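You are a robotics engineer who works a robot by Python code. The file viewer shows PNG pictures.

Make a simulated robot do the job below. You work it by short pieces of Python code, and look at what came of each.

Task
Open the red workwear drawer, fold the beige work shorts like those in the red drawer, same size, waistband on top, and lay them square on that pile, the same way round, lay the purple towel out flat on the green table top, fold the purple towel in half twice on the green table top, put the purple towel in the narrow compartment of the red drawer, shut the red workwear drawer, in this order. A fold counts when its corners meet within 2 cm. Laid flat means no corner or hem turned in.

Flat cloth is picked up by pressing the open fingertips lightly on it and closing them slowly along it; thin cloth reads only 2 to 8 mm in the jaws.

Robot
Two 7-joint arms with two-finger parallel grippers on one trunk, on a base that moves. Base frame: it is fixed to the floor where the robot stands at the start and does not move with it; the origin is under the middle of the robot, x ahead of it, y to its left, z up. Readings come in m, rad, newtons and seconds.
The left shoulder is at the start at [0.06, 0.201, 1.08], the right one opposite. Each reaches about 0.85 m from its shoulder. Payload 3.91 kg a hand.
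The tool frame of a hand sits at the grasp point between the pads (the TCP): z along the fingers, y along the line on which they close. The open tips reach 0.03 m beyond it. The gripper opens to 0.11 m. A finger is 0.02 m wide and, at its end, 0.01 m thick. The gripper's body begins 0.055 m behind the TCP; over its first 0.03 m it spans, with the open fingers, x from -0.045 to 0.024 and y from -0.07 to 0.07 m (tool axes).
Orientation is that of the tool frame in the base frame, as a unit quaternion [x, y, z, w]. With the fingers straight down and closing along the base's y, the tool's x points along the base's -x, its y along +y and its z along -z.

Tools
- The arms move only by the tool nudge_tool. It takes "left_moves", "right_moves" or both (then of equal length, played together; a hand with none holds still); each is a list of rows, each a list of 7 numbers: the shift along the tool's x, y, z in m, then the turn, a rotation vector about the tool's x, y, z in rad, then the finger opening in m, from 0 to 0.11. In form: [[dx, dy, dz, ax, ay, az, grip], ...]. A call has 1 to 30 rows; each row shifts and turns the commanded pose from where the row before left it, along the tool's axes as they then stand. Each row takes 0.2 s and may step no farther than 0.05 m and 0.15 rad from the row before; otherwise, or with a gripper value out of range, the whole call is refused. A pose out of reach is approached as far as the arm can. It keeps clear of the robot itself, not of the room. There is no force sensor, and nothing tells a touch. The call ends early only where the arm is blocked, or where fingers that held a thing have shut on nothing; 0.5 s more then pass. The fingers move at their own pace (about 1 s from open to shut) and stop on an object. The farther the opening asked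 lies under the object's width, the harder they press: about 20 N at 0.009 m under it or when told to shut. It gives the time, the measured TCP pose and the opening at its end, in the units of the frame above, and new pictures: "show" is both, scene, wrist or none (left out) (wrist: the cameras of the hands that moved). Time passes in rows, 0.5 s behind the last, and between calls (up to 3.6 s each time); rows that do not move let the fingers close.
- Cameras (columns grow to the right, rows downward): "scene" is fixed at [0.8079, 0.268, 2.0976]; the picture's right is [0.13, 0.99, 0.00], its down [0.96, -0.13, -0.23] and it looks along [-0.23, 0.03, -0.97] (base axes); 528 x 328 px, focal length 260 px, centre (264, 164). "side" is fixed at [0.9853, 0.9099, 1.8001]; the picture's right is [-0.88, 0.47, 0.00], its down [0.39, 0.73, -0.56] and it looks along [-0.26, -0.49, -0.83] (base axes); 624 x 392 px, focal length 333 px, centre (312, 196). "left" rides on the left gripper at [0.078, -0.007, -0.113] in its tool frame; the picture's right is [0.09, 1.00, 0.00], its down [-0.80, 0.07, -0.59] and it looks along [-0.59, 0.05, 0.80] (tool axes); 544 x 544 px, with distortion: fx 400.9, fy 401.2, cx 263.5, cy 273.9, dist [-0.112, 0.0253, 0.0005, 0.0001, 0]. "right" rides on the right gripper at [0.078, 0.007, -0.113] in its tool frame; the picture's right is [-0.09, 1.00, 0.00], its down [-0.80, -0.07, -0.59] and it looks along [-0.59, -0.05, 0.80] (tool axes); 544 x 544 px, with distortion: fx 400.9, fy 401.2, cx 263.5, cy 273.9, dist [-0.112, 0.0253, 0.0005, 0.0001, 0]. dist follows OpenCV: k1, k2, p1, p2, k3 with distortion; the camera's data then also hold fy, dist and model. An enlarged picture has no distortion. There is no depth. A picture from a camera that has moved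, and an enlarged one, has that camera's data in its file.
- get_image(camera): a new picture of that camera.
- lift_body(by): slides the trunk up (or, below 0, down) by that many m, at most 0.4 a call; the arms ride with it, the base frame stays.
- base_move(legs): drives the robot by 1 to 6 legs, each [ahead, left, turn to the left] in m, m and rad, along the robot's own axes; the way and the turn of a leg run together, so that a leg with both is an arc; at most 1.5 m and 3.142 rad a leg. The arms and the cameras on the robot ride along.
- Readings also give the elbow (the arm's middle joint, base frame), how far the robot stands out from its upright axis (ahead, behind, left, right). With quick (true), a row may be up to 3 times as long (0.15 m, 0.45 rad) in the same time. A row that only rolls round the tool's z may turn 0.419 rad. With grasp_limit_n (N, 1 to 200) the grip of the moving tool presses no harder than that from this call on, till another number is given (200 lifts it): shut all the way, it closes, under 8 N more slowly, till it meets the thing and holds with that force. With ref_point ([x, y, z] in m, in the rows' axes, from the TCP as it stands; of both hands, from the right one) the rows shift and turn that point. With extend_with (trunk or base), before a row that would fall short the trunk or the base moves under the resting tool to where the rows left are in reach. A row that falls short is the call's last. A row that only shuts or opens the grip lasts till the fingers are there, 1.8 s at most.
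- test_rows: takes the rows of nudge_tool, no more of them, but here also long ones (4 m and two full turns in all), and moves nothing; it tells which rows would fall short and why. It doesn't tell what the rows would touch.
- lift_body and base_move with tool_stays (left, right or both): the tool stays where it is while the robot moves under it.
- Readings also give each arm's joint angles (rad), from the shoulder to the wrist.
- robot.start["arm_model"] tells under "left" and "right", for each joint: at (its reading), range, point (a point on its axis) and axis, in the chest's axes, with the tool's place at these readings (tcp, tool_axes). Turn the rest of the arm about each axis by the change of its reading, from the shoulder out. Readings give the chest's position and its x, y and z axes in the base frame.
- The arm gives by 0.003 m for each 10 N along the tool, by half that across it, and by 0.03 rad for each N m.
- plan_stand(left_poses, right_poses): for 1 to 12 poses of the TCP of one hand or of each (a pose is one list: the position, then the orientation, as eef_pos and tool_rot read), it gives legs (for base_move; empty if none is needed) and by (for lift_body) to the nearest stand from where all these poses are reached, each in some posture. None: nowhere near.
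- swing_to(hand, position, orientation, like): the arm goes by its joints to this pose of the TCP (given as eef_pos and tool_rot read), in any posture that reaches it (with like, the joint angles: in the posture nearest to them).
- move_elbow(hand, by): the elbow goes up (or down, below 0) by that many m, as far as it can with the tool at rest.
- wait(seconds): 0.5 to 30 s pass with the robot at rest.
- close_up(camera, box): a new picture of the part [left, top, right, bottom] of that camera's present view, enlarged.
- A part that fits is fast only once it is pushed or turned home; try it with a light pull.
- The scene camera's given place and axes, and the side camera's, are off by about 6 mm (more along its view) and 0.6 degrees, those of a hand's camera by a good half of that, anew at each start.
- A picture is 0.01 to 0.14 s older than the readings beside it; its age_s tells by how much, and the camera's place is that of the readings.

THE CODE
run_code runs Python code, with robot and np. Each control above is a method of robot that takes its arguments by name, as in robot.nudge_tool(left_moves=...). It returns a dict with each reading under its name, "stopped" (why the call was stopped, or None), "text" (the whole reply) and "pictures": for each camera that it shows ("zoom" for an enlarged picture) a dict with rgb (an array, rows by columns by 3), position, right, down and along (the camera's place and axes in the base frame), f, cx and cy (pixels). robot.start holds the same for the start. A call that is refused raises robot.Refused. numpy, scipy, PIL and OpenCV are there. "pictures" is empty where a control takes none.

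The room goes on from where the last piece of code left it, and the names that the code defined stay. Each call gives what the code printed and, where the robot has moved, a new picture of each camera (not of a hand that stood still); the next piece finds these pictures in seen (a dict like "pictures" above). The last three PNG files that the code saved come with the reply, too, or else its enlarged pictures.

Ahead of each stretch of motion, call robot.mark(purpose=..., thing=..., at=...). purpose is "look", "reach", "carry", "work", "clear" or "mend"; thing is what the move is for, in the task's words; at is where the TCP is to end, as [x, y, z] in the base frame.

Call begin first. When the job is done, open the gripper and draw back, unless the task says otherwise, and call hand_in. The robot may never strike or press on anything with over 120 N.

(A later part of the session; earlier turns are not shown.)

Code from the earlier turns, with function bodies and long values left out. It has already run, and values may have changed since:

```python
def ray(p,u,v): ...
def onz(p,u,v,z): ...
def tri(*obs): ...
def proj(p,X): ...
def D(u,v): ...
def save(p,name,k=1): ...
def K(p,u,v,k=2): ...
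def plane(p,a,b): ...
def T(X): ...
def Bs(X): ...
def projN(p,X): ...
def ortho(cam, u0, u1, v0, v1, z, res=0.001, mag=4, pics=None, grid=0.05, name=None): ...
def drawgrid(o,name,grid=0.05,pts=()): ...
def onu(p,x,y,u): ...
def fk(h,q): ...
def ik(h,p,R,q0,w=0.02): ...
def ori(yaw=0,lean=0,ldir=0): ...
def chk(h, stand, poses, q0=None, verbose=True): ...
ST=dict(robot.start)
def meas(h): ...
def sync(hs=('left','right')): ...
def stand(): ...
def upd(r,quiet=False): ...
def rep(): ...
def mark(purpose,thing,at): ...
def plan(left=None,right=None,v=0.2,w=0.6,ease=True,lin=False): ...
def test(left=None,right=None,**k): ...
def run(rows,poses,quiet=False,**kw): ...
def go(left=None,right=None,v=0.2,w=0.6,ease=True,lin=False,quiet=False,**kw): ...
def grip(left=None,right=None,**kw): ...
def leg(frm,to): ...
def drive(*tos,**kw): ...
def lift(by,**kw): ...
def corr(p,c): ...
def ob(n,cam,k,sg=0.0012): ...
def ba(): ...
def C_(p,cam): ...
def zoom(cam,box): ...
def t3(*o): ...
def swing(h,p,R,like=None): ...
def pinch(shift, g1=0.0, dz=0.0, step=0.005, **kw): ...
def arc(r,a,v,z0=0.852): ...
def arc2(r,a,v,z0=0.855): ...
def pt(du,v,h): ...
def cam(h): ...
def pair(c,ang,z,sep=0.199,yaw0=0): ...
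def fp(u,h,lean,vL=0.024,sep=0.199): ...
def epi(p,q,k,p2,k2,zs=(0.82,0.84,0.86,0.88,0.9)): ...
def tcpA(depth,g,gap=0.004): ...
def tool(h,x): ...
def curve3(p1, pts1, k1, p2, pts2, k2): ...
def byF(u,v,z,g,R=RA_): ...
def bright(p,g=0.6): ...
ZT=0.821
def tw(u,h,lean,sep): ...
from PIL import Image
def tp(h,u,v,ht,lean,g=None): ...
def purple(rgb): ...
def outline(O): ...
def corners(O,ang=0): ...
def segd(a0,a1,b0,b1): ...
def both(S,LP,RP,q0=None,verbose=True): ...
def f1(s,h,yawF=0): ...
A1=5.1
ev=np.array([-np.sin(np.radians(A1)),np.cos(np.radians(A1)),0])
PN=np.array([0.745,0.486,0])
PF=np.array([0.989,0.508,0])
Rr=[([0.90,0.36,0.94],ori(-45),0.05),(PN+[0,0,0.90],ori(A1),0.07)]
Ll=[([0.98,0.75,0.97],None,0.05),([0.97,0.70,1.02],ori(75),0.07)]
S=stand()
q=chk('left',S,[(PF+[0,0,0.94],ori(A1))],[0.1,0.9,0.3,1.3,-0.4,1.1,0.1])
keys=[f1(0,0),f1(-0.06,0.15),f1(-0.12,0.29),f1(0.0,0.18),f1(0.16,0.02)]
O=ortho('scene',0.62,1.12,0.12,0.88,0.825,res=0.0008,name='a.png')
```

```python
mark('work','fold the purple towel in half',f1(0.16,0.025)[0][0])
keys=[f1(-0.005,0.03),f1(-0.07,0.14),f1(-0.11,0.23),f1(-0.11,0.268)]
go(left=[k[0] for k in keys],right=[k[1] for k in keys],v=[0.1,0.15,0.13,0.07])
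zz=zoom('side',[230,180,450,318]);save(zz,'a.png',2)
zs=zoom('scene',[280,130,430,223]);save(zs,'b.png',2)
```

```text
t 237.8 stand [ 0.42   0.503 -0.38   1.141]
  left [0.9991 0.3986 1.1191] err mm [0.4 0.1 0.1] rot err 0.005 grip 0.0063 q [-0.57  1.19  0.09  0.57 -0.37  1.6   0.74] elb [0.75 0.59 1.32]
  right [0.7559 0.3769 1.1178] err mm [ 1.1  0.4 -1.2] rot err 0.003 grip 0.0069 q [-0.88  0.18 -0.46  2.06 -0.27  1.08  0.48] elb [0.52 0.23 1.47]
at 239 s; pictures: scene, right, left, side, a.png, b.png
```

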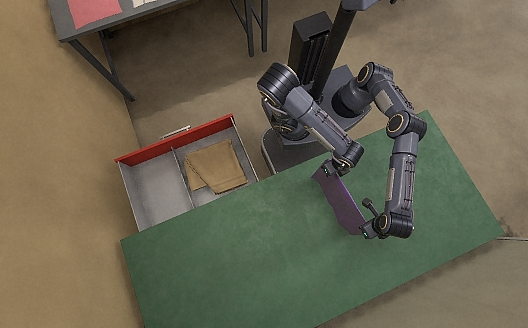

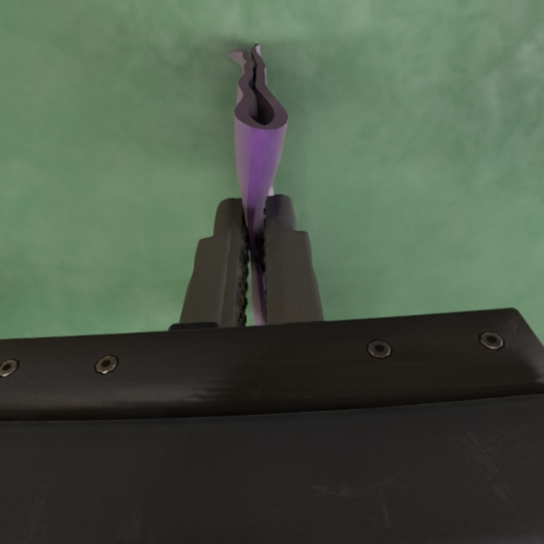

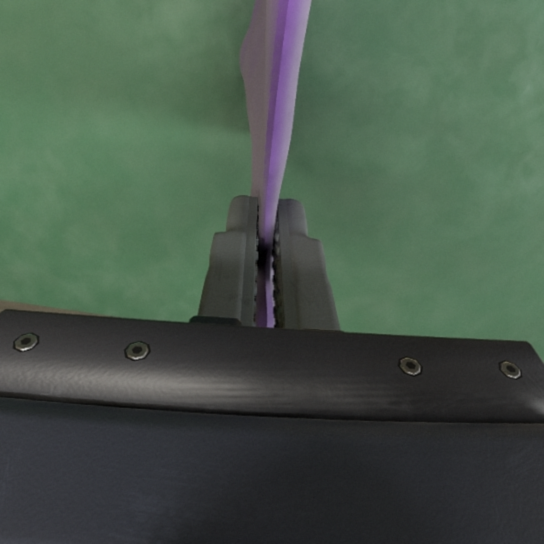

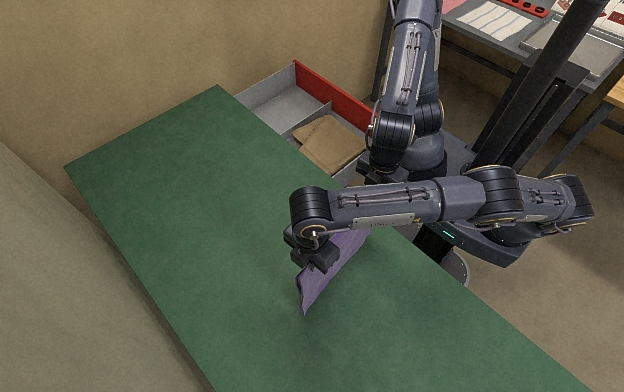

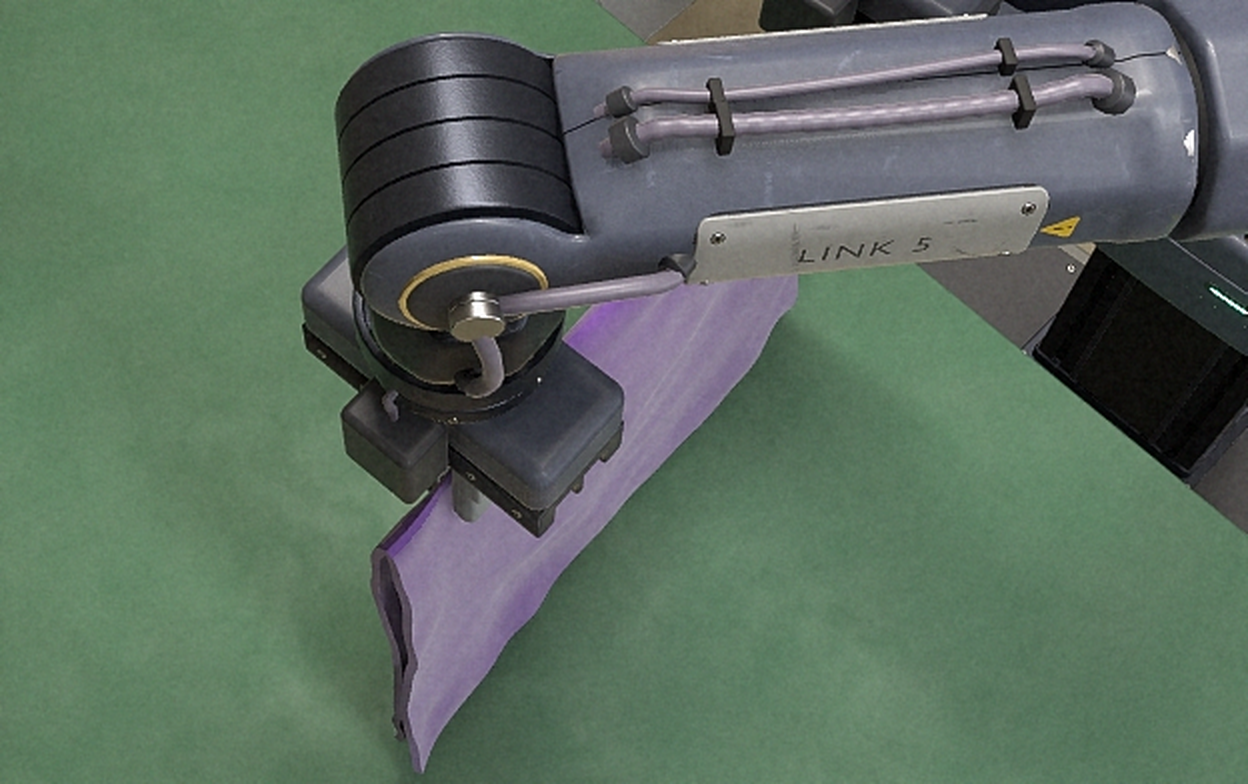

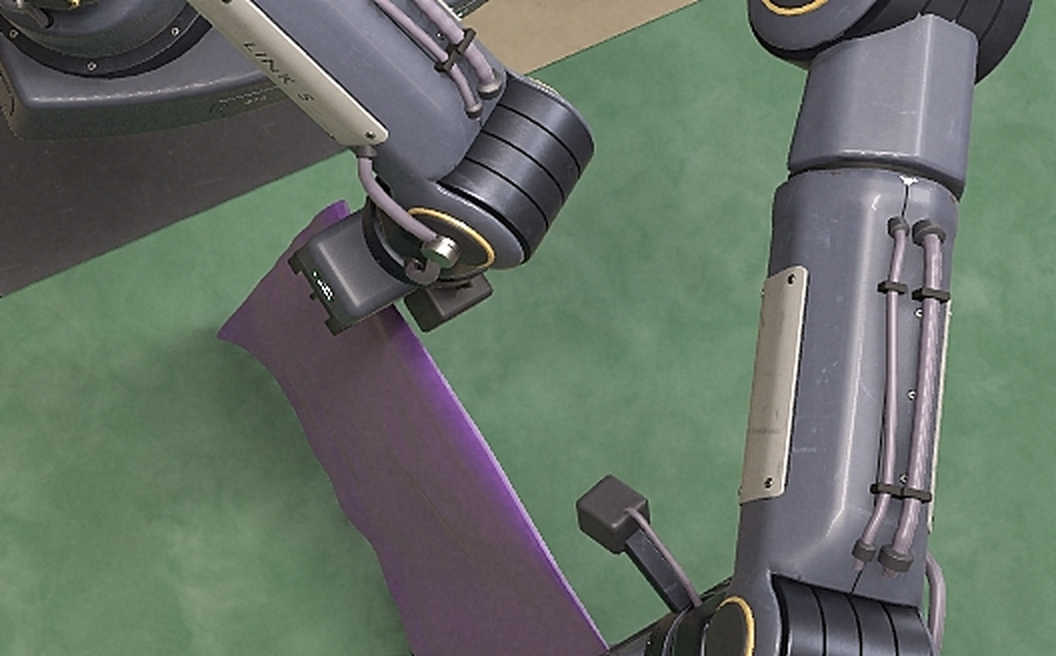

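```python
def f1(s,h,lean=0,g=None):
    R_=ori(A1,lean,A1-90);o=-R_[:,2]*0.03
    return (PF+ev*s+[0,0,ZT+h]+o,R_,g),(PN+ev*s+[0,0,ZT+h]+o,R_,g)
keys=[f1(-0.07,0.247),f1(-0.015,0.218),f1(0.08,0.135,4),f1(0.15,0.06,9),f1(0.178,0.024,12)]
r=test([k[0] for k in keys],[k[1] for k in keys])
if 'every row' in r['text']:
    go(left=[k[0] for k in keys[:3]],right=[k[1] for k in keys[:3]],v=0.14)
    zz=zoom('side',[260,200,480,338]);save(zz,'a.png',2)
    zs=zoom('scene',[290,140,430,227]);save(zs,'b.png',2)
```

```text
12 rows: every row is in reach
t 242.4 stand [ 0.42   0.503 -0.38   1.14 ]
  left [0.9817 0.5896 0.9857] err mm [-0.  -0.2 -0.2] rot err 0.005 grip 0.0063 q [-0.17  0.9   0.08  1.36 -0.42  0.99  0.57] elb [0.75 0.73 1.35]
  right [0.7385 0.5682 0.9854] err mm [ 0.8  0.4 -0.5] rot err 0.004 grip 0.0069 q [-1.08  0.84 -0.3   1.89 -0.08  0.75  0.81] elb [0.6  0.43 1.43]
at 243 s; pictures: scene, right, left, side, a.png, b.png
```

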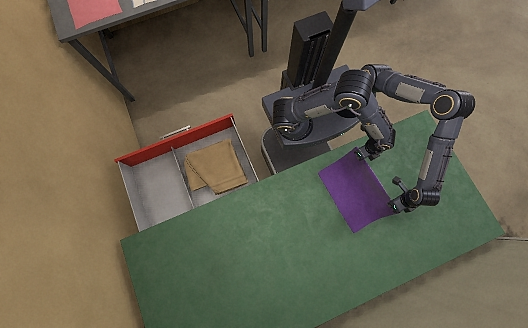

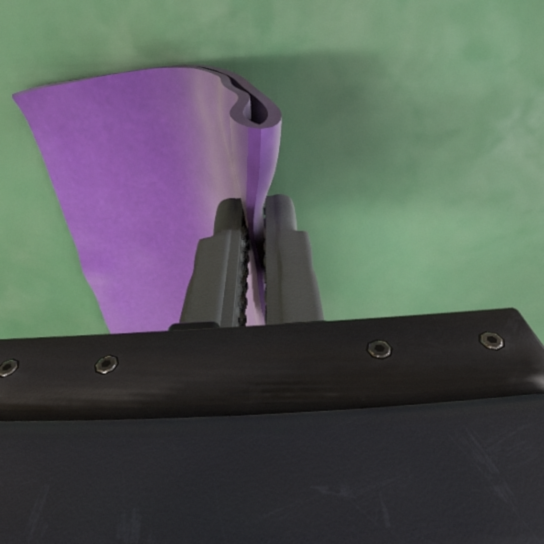

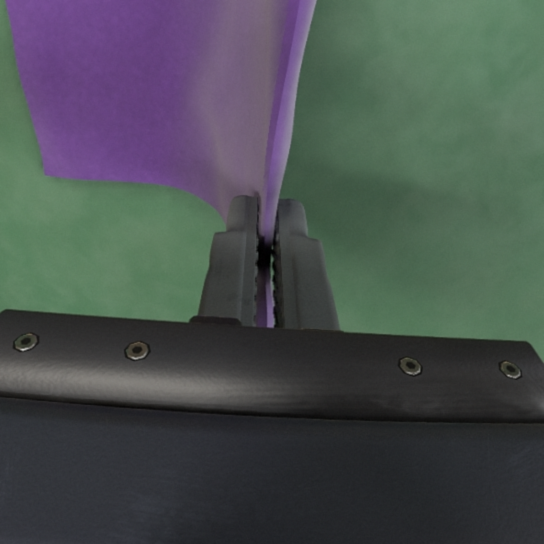

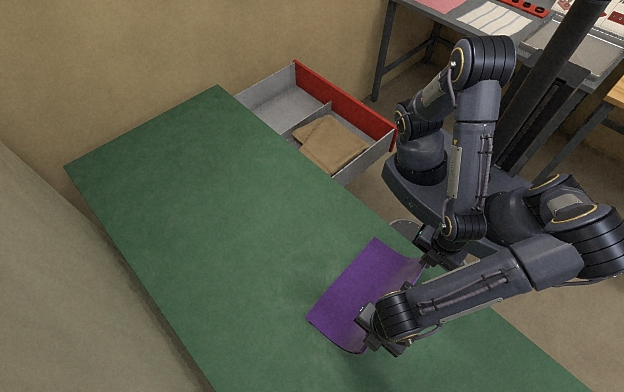

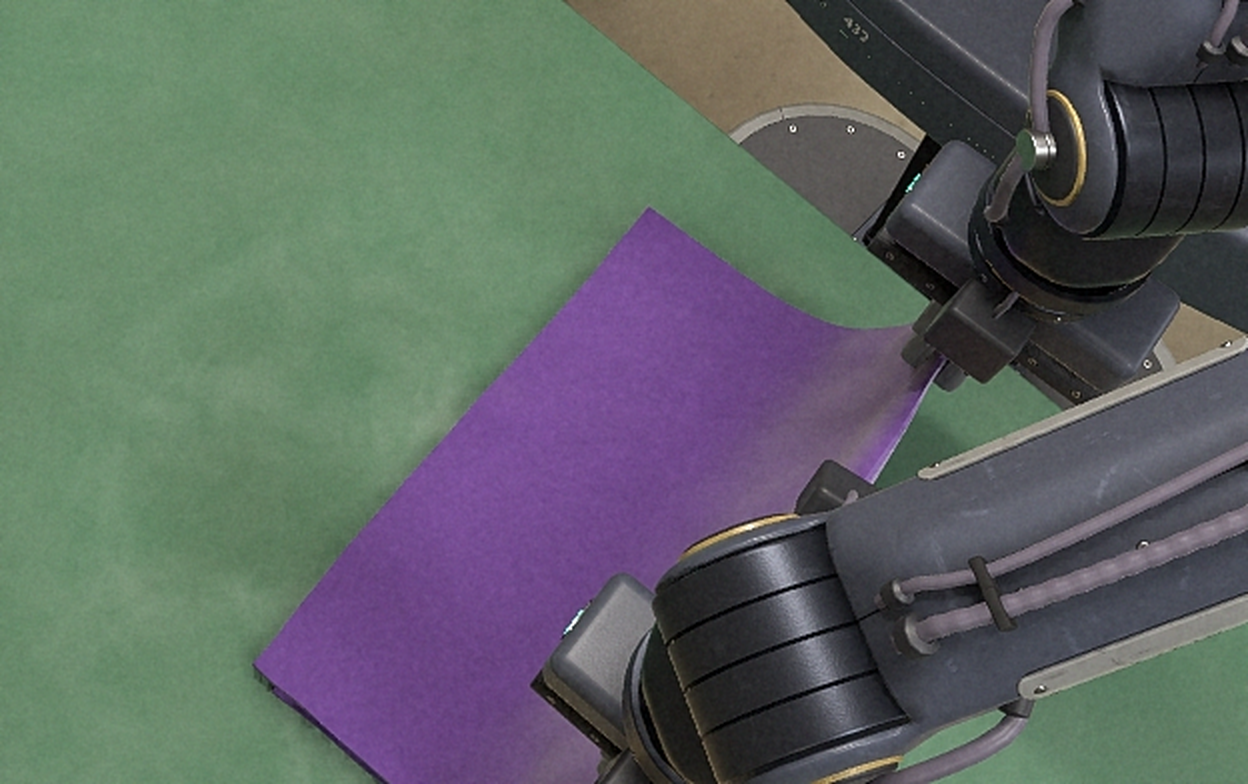

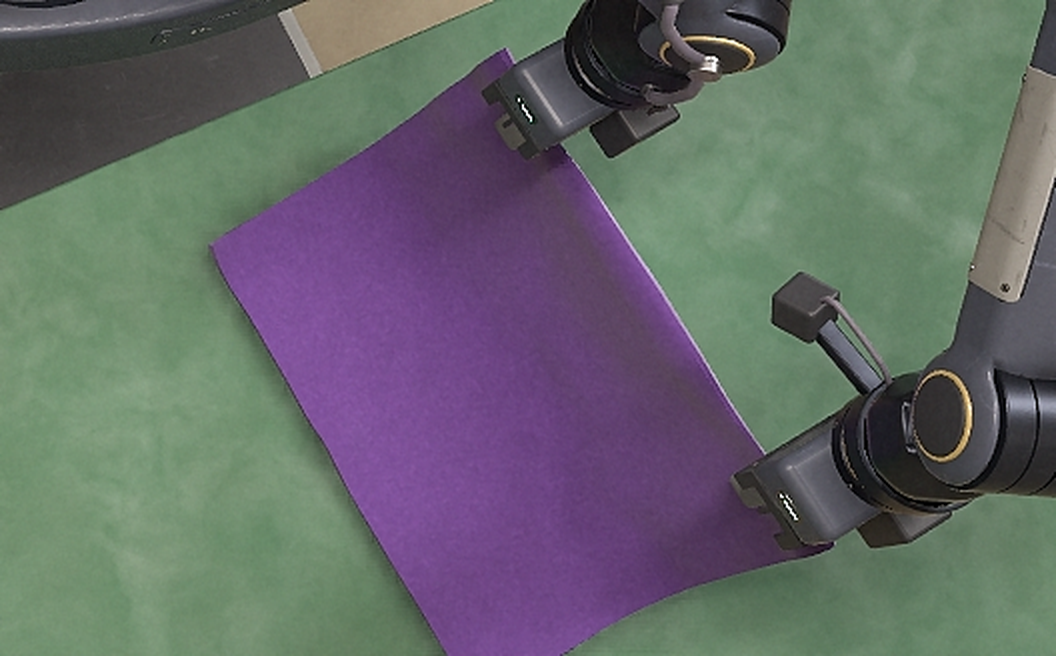

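```python
z1=zoom('side',[292,302,344,335]);save(z1,'a.png',2)
z2=zoom('scene',[335,210,379,237]);z3=zoom('scene',[303,160,347,187])
Image.fromarray(np.vstack([z2['rgb'],z3['rgb']])).resize((1056,1312)).save('b.png')
z4=zoom('right',[0,20,180,200]);save(z4,'c.png',1.6)
```

```text
at 243 s; pictures: a.png, b.png, c.png
```

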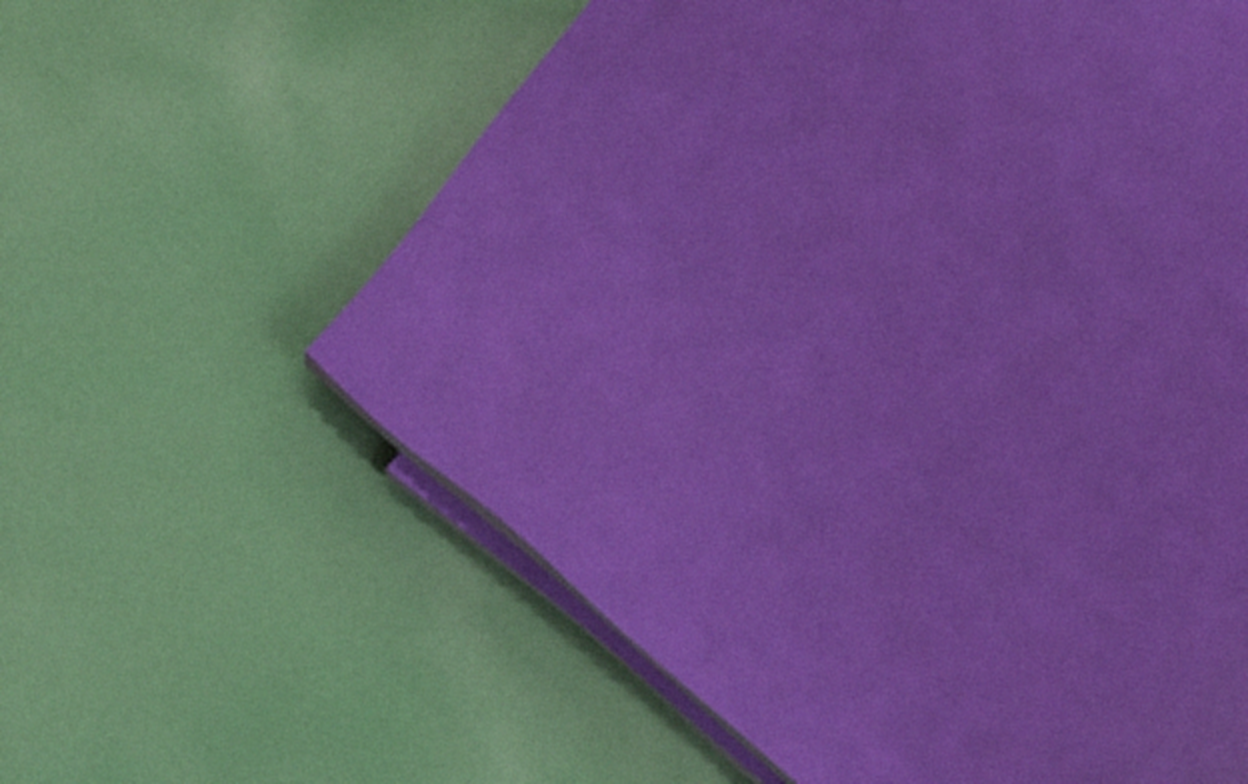

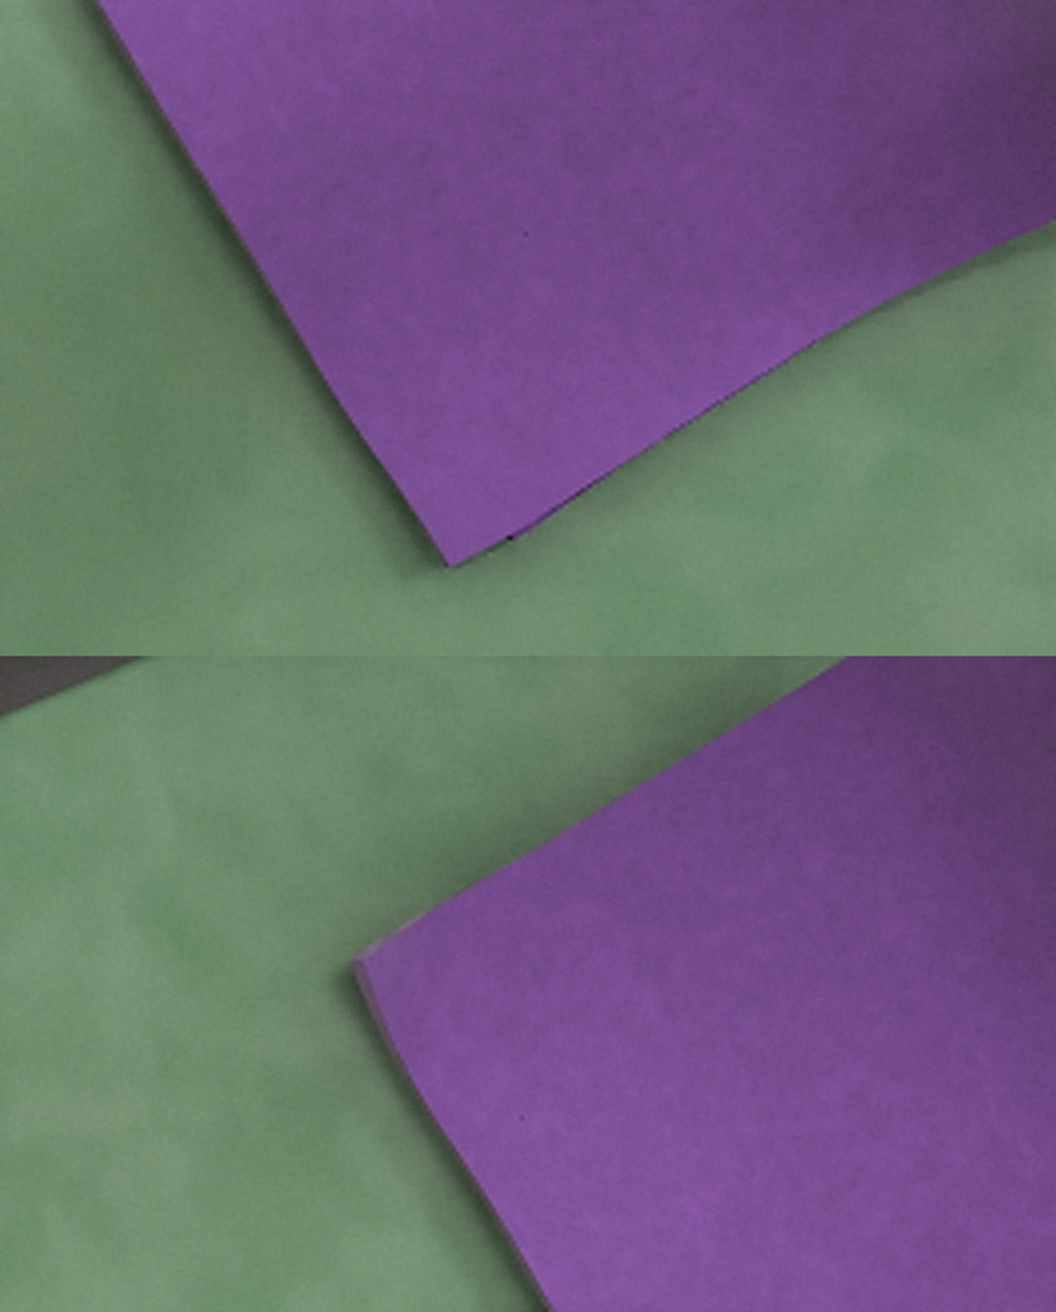

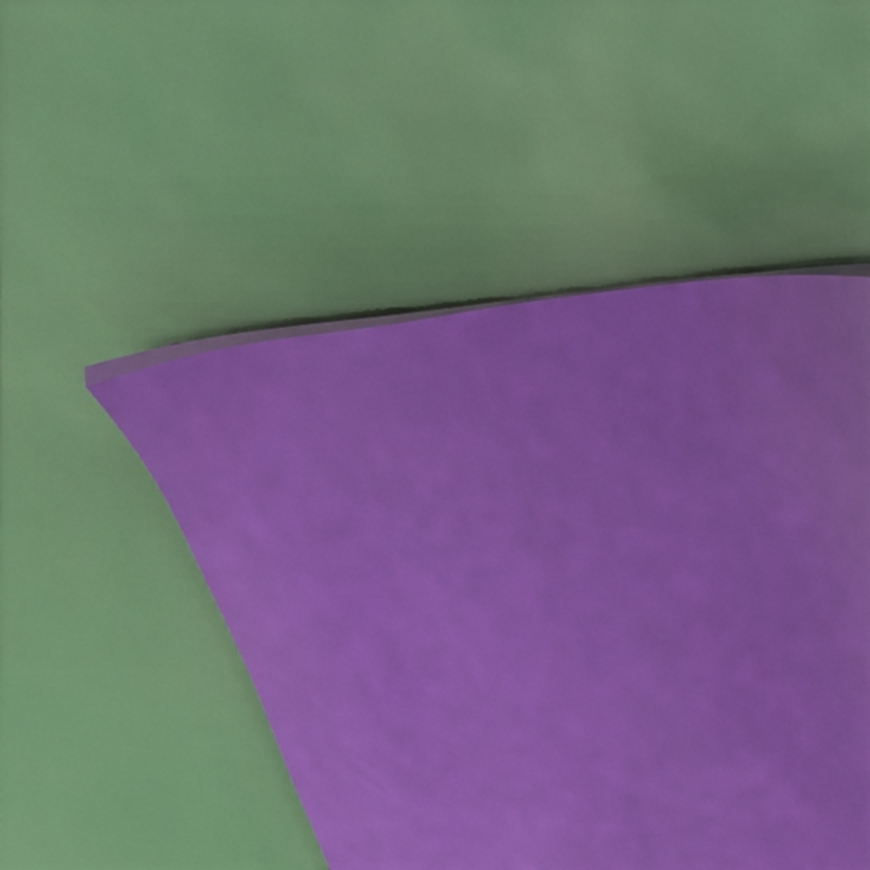

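```python
print('upper far',t3(K(z1,306,352),K(z2,451,568)))
print('lower far',t3(K(z1,388,466),K(z2,512,538)))
print('upper near',t3(K(z4,87,385,1.6),K(z3,362,962-656)))
z5=zoom('right',[130,20,310,200]);save(z5,'a.png',1.6)
z6=zoom('side',[300,300,390,357]);save(z6,'b.png',2)
z7=zoom('left',[20,100,200,280]);save(z7,'c.png',1.6)
```

```text
upper far (array([1.0471, 0.4206, 0.8276]), [0.0006, 0.0006])
lower far (array([1.048, 0.436, 0.822]), [0.0003, 0.0003])
upper near (array([0.7169, 0.394 , 0.8394]), [0.0001, 0.0001])
at 243 s; pictures: a.png, b.png, c.png
```

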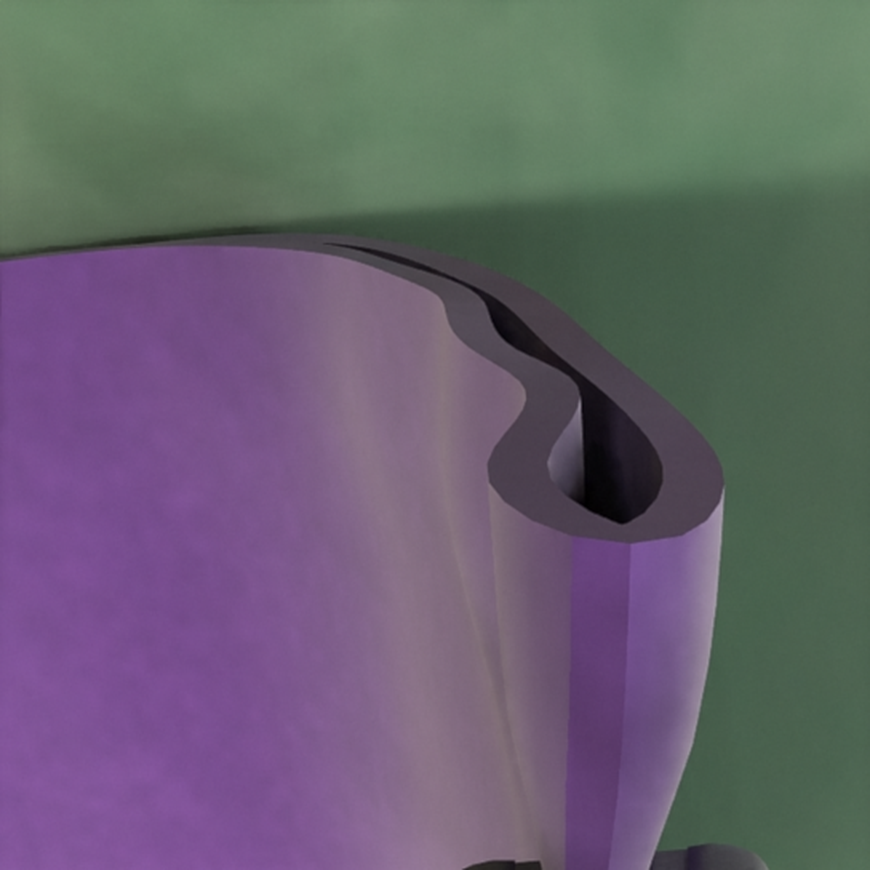

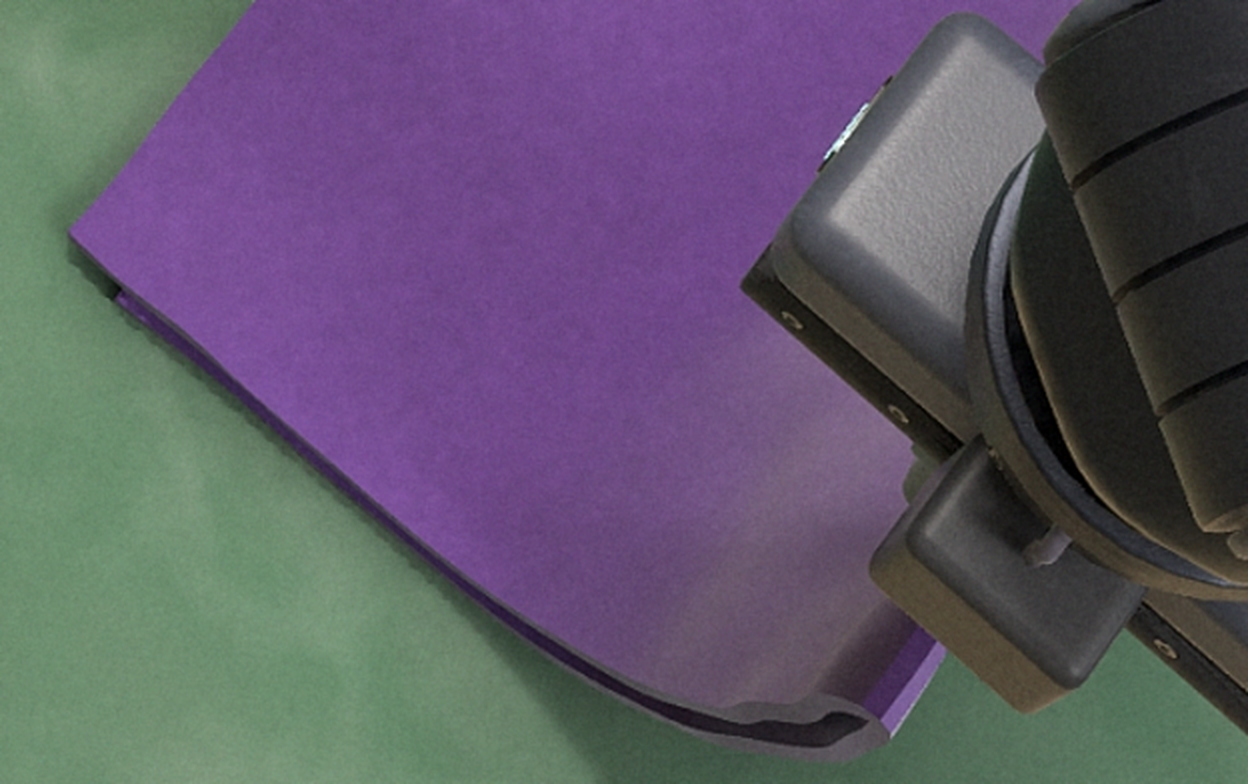

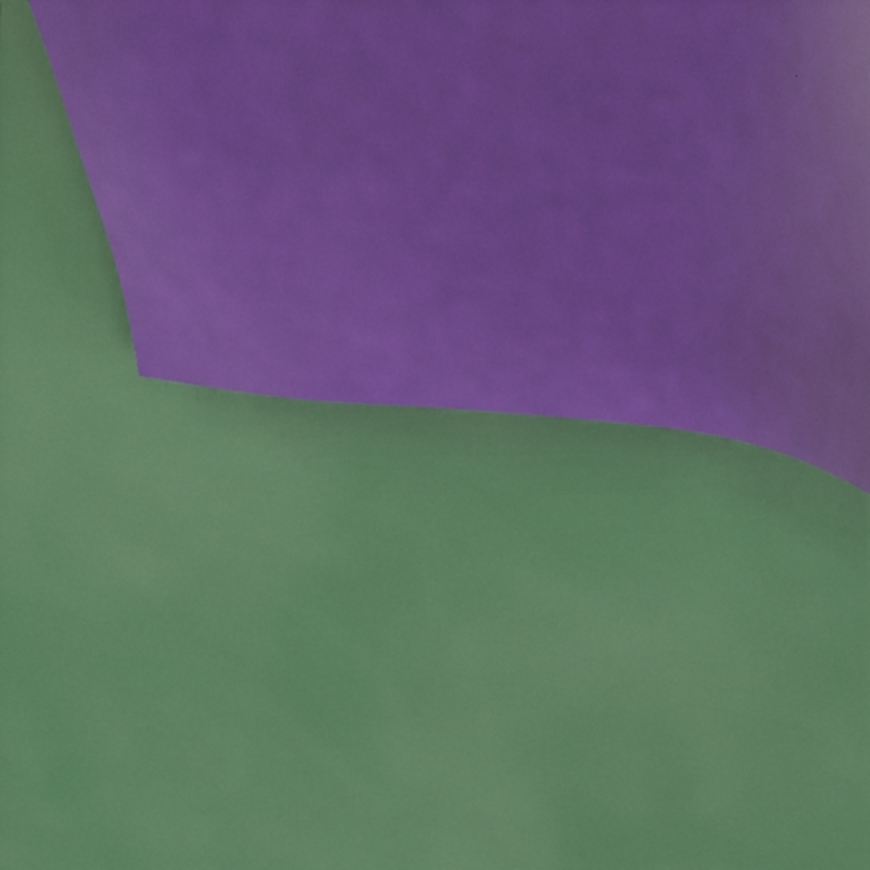

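```python
def relay(s0,lean,le=50):
    up=[f1(0.0,0.20,25),f1(-0.08,0.255,50),f1(s0,0.258,lean)]
    dn=[f1(s0+0.04,0.232,lean),f1(s0+0.10,0.203,lean),f1(s0+0.19,0.125,lean-4),f1(s0+0.255,0.06,min(lean,63)),f1(s0+0.285,0.022,le)]
    return up,dn
for s0,lean in((-0.15,75),(-0.2,75),(-0.2,85),(-0.25,85)):
    up,dn=relay(s0,lean);k=up+dn
    print(s0,lean);r=test([x[0] for x in k],[x[1] for x in k])
up,dn=relay(-0.2,78);k=up+dn
both(stand(),[x[0] for x in k],[x[1] for x in k],q0={h:ST[h+'_joint angles'] for h in('left','right')})
```

```text
-0.15 75
23 rows: every row is in reach
-0.2 75
23 rows: every row is in reach
-0.2 85
25 rows: every row is in reach
-0.25 85
25 rows: every row is in reach
   d 0.167 err [0. 0.] qL [-0.06  0.87  0.31  1.3  -0.2   0.95  0.45] qR [-1.2   0.79 -0.45  1.83 -0.27  1.15  0.86]
   d 0.180 err [0. 0.] qL [0.1  0.94 0.59 1.3  0.03 0.79 0.29] qR [-1.29  0.84 -0.58  1.84 -0.48  1.43  0.86]
   d 0.211 err [0. 0.] qL [ 0.19  1.36  0.96  1.22  0.14  0.54 -0.03] qR [-1.24  1.07 -0.72  2.04 -0.76  1.38  0.99]
   d 0.208 err [0. 0.] qL [ 0.3   1.37  0.97  1.29  0.13  0.56 -0.09] qR [-1.25  1.17 -0.64  1.94 -0.67  1.43  1.01]
   d 0.190 err [0. 0.] qL [ 0.46  1.37  0.98  1.35  0.11  0.62 -0.17] qR [-1.27  1.29 -0.55  1.77 -0.56  1.53  1.02]
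   d 0.151 err [0. 0.] qL [ 0.64  1.4   0.9   1.35  0.05  0.75 -0.27] qR [-1.25  1.52 -0.44  1.44 -0.42  1.63  1.06]
   d 0.137 err [0. 0.] qL [ 0.68  1.35  0.77  1.32 -0.03  0.79 -0.27] qR [-1.23  1.63 -0.36  1.22 -0.33  1.59  1.1 ]
   d 0.138 err [0. 0.] qL [ 0.6   1.27  0.62  1.33 -0.12  0.73 -0.18] qR [-1.2   1.6  -0.31  1.22 -0.29  1.41  1.12]
at 243 s; pictures: scene, side
```

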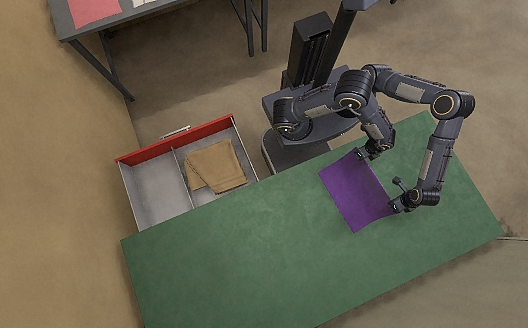

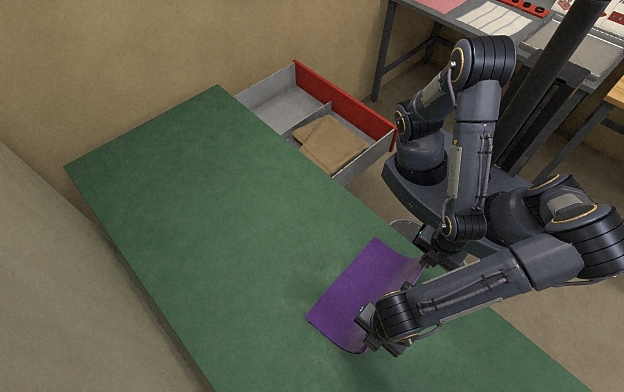

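```python
s0=-0.14
up=[f1(0.0,0.205,30),f1(-0.075,0.25,62),f1(s0,0.256,85)]
dn=[f1(s0+0.04,0.23,85),f1(s0+0.10,0.20,85),f1(s0+0.19,0.125,78),f1(s0+0.255,0.06,63),f1(s0+0.285,0.024,48)]
k=up+dn
r=test([x[0] for x in k],[x[1] for x in k])
if 'every row' in r['text']:
    mark('mend','fold the purple towel in half',up[-1][0][0])
    go(left=[x[0] for x in up],right=[x[1] for x in up],v=0.14,w=0.6)
    zz=zoom('side',[240,230,396,328]);save(zz,'a.png',2)
    zs=zoom('scene',[280,140,420,227]);save(zs,'b.png',2)
```

```text
24 rows: every row is in reach
t 246.1 stand [ 0.42   0.503 -0.38   1.141]
  left [0.999  0.399  1.0797] err mm [0.2 0.7 0.1] rot err 0.002 grip 0.0048 q [ 0.39  1.37  1.03  1.36  0.26  0.58 -0.24] elb [0.79 0.84 1.16]
  right [0.7561 0.3769 1.0795] err mm [ 1.3  0.6 -0.1] rot err 0.004 grip 0.0066 q [-1.3   1.2  -0.64  1.9  -0.66  1.56  0.99] elb [0.57 0.54 1.36]
at 247 s; pictures: scene, right, left, side, a.png, b.png
```

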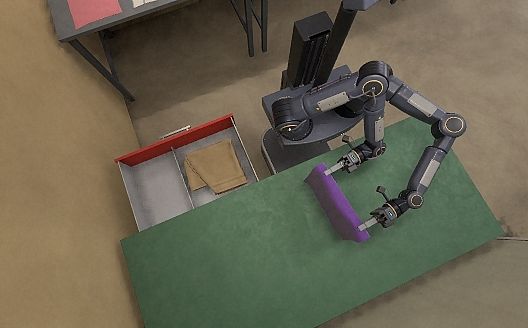

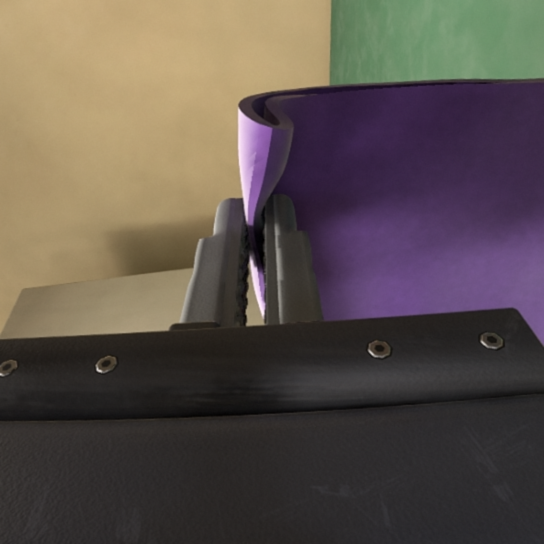

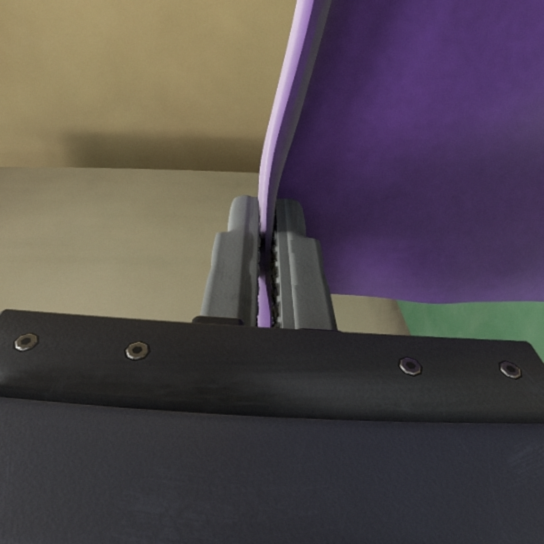

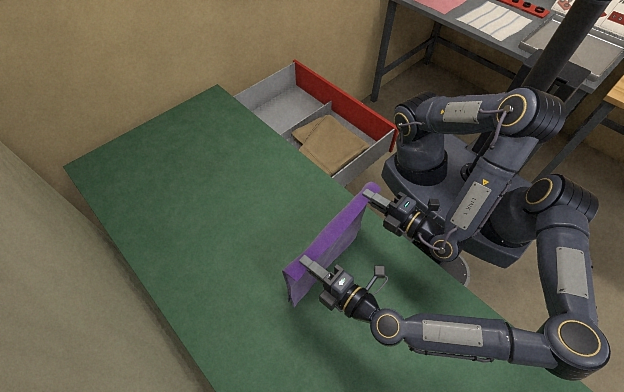

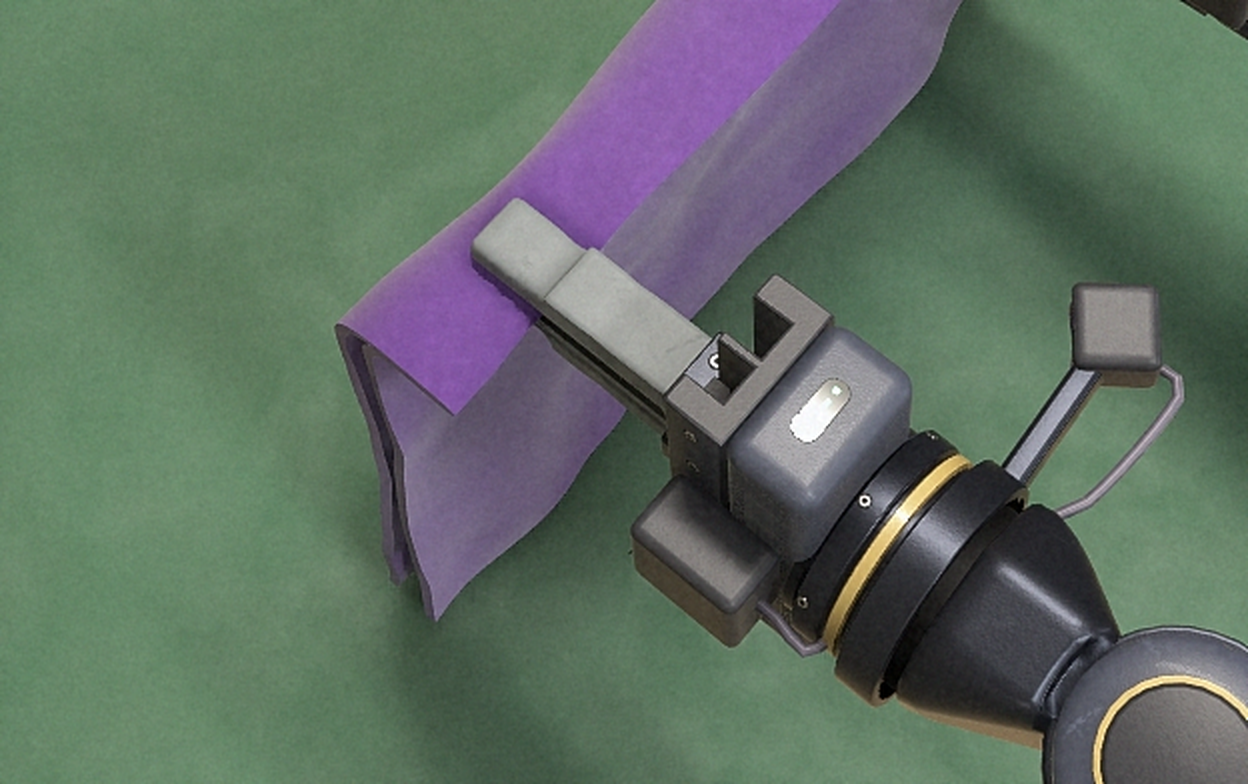

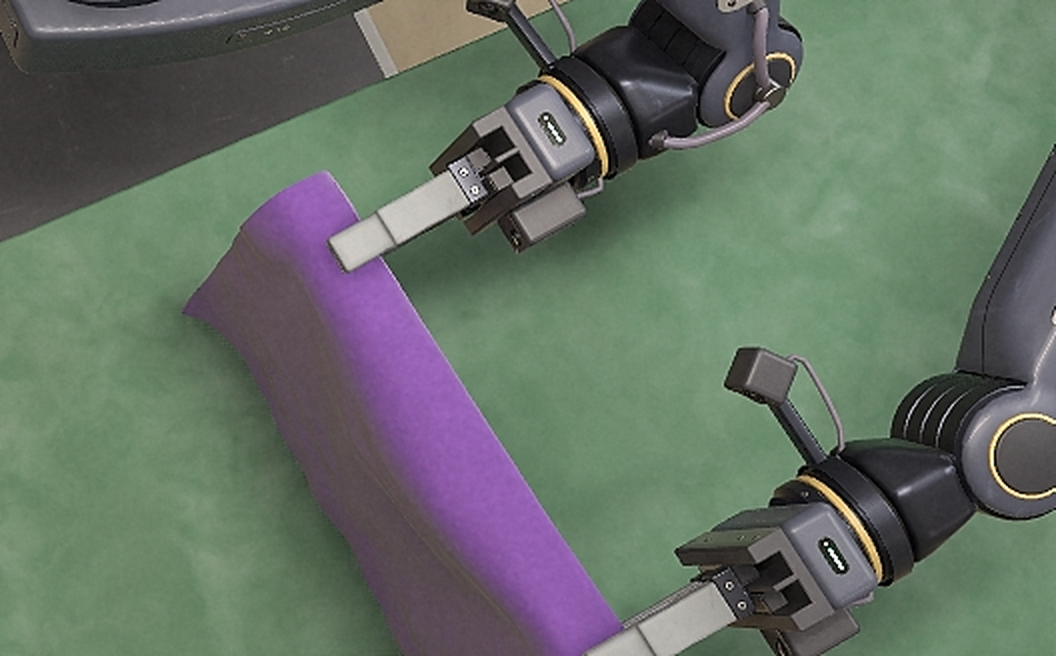

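```python
mark('work','fold the purple towel in half',dn[-1][0][0])
dn=[f1(s0+0.045,0.236,85),f1(s0+0.11,0.203,85),f1(s0+0.195,0.125,78),f1(s0+0.255,0.06,63),f1(s0+0.28,0.026,48)]
go(left=[x[0] for x in dn],right=[x[1] for x in dn],v=0.14,w=0.6)
z1=zoom('side',[282,285,360,334]);save(z1,'a.png',2)
O=ortho('scene',0.62,1.12,0.25,0.85,0.828,res=0.0007,name='b.png')
```

```text
t 250.9 stand [ 0.42   0.503 -0.38   1.141]
  left [0.9748 0.6696 0.8668] err mm [ 0.3 -0.  -0.3] rot err 0.006 grip 0.0048 q [ 0.67  1.2   0.59  1.35 -0.1   0.8  -0.24] elb [0.73 0.93 1.19]
  right [0.7311 0.6483 0.8659] err mm [ 0.6  0.6 -1.2] rot err 0.006 grip 0.0066 q [-1.24  1.66 -0.3   1.02 -0.22  1.53  1.12] elb [0.6  0.61 1.22]
at 251 s; pictures: scene, right, left, side, a.png, b.png
```

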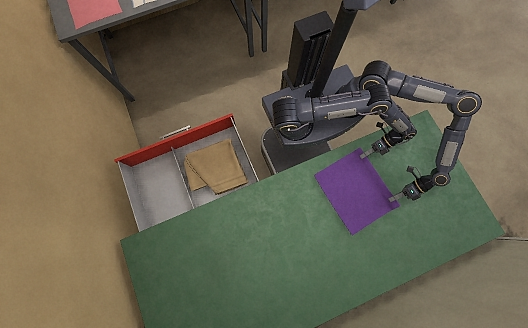

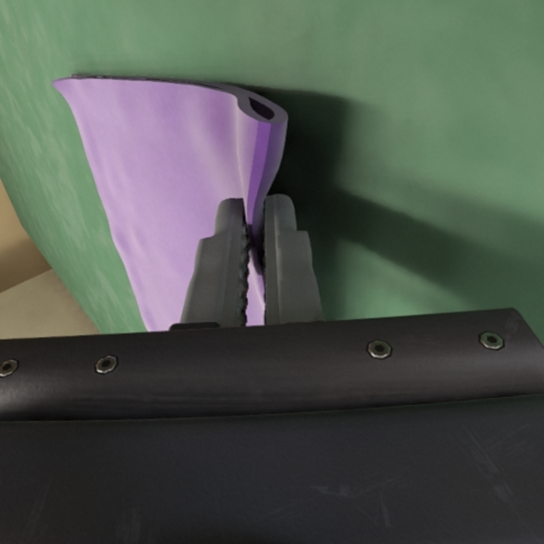

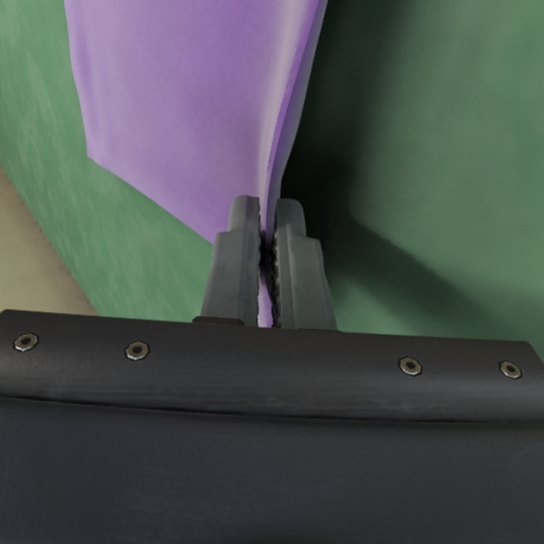

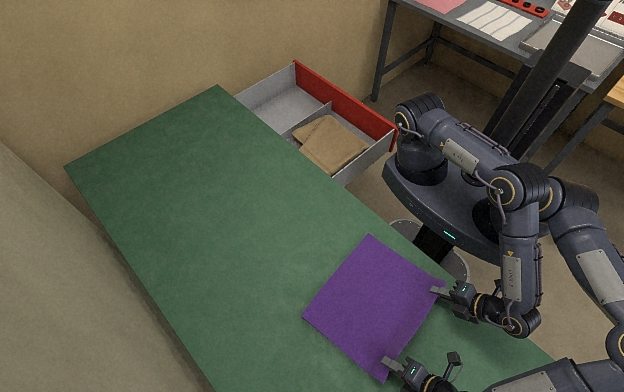

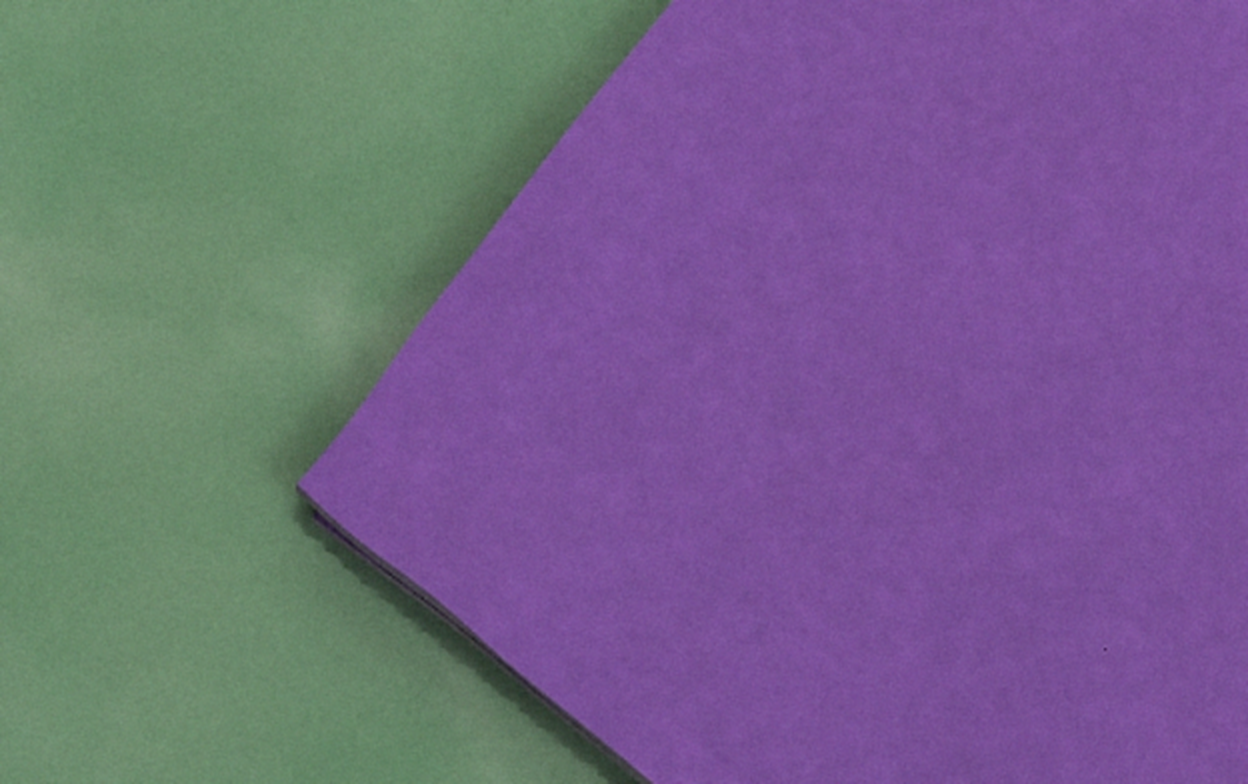

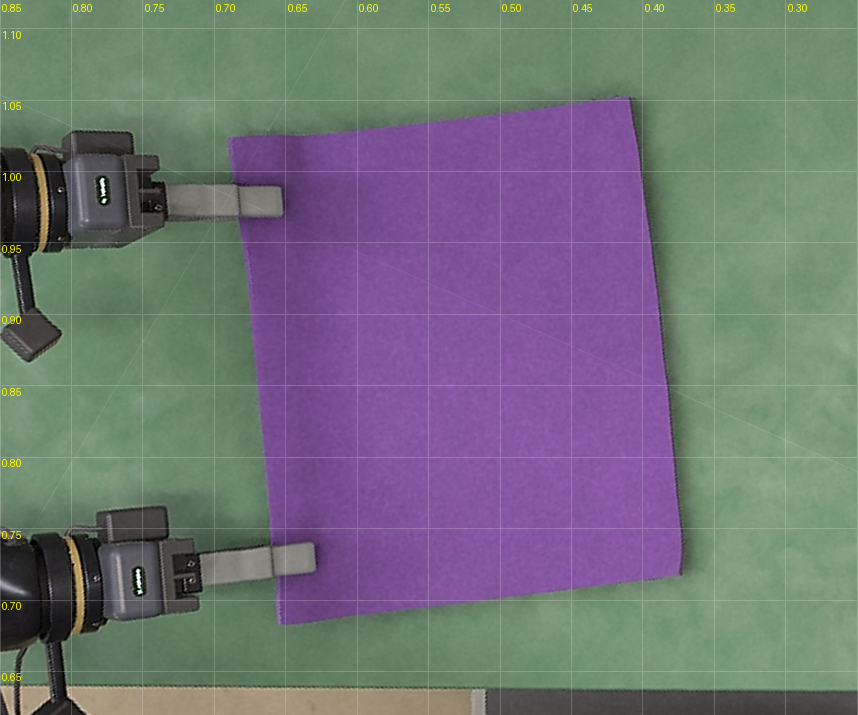

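```python
z4=zoom('right',[30,30,150,150]);save(bright(z4,1.2) if False else z4,'a.png',1.8)
print(T(onz(*K(z1,298,486),0.8276)),T(onz(*K(z1,314,514),0.822)))
z3=zoom('scene',[298,158,342,185]);save(z3,'b.png',2)
```

```text
[1.052  0.4102 0.8276] [1.0524 0.4145 0.822 ]
at 251 s; pictures: a.png, b.png
```

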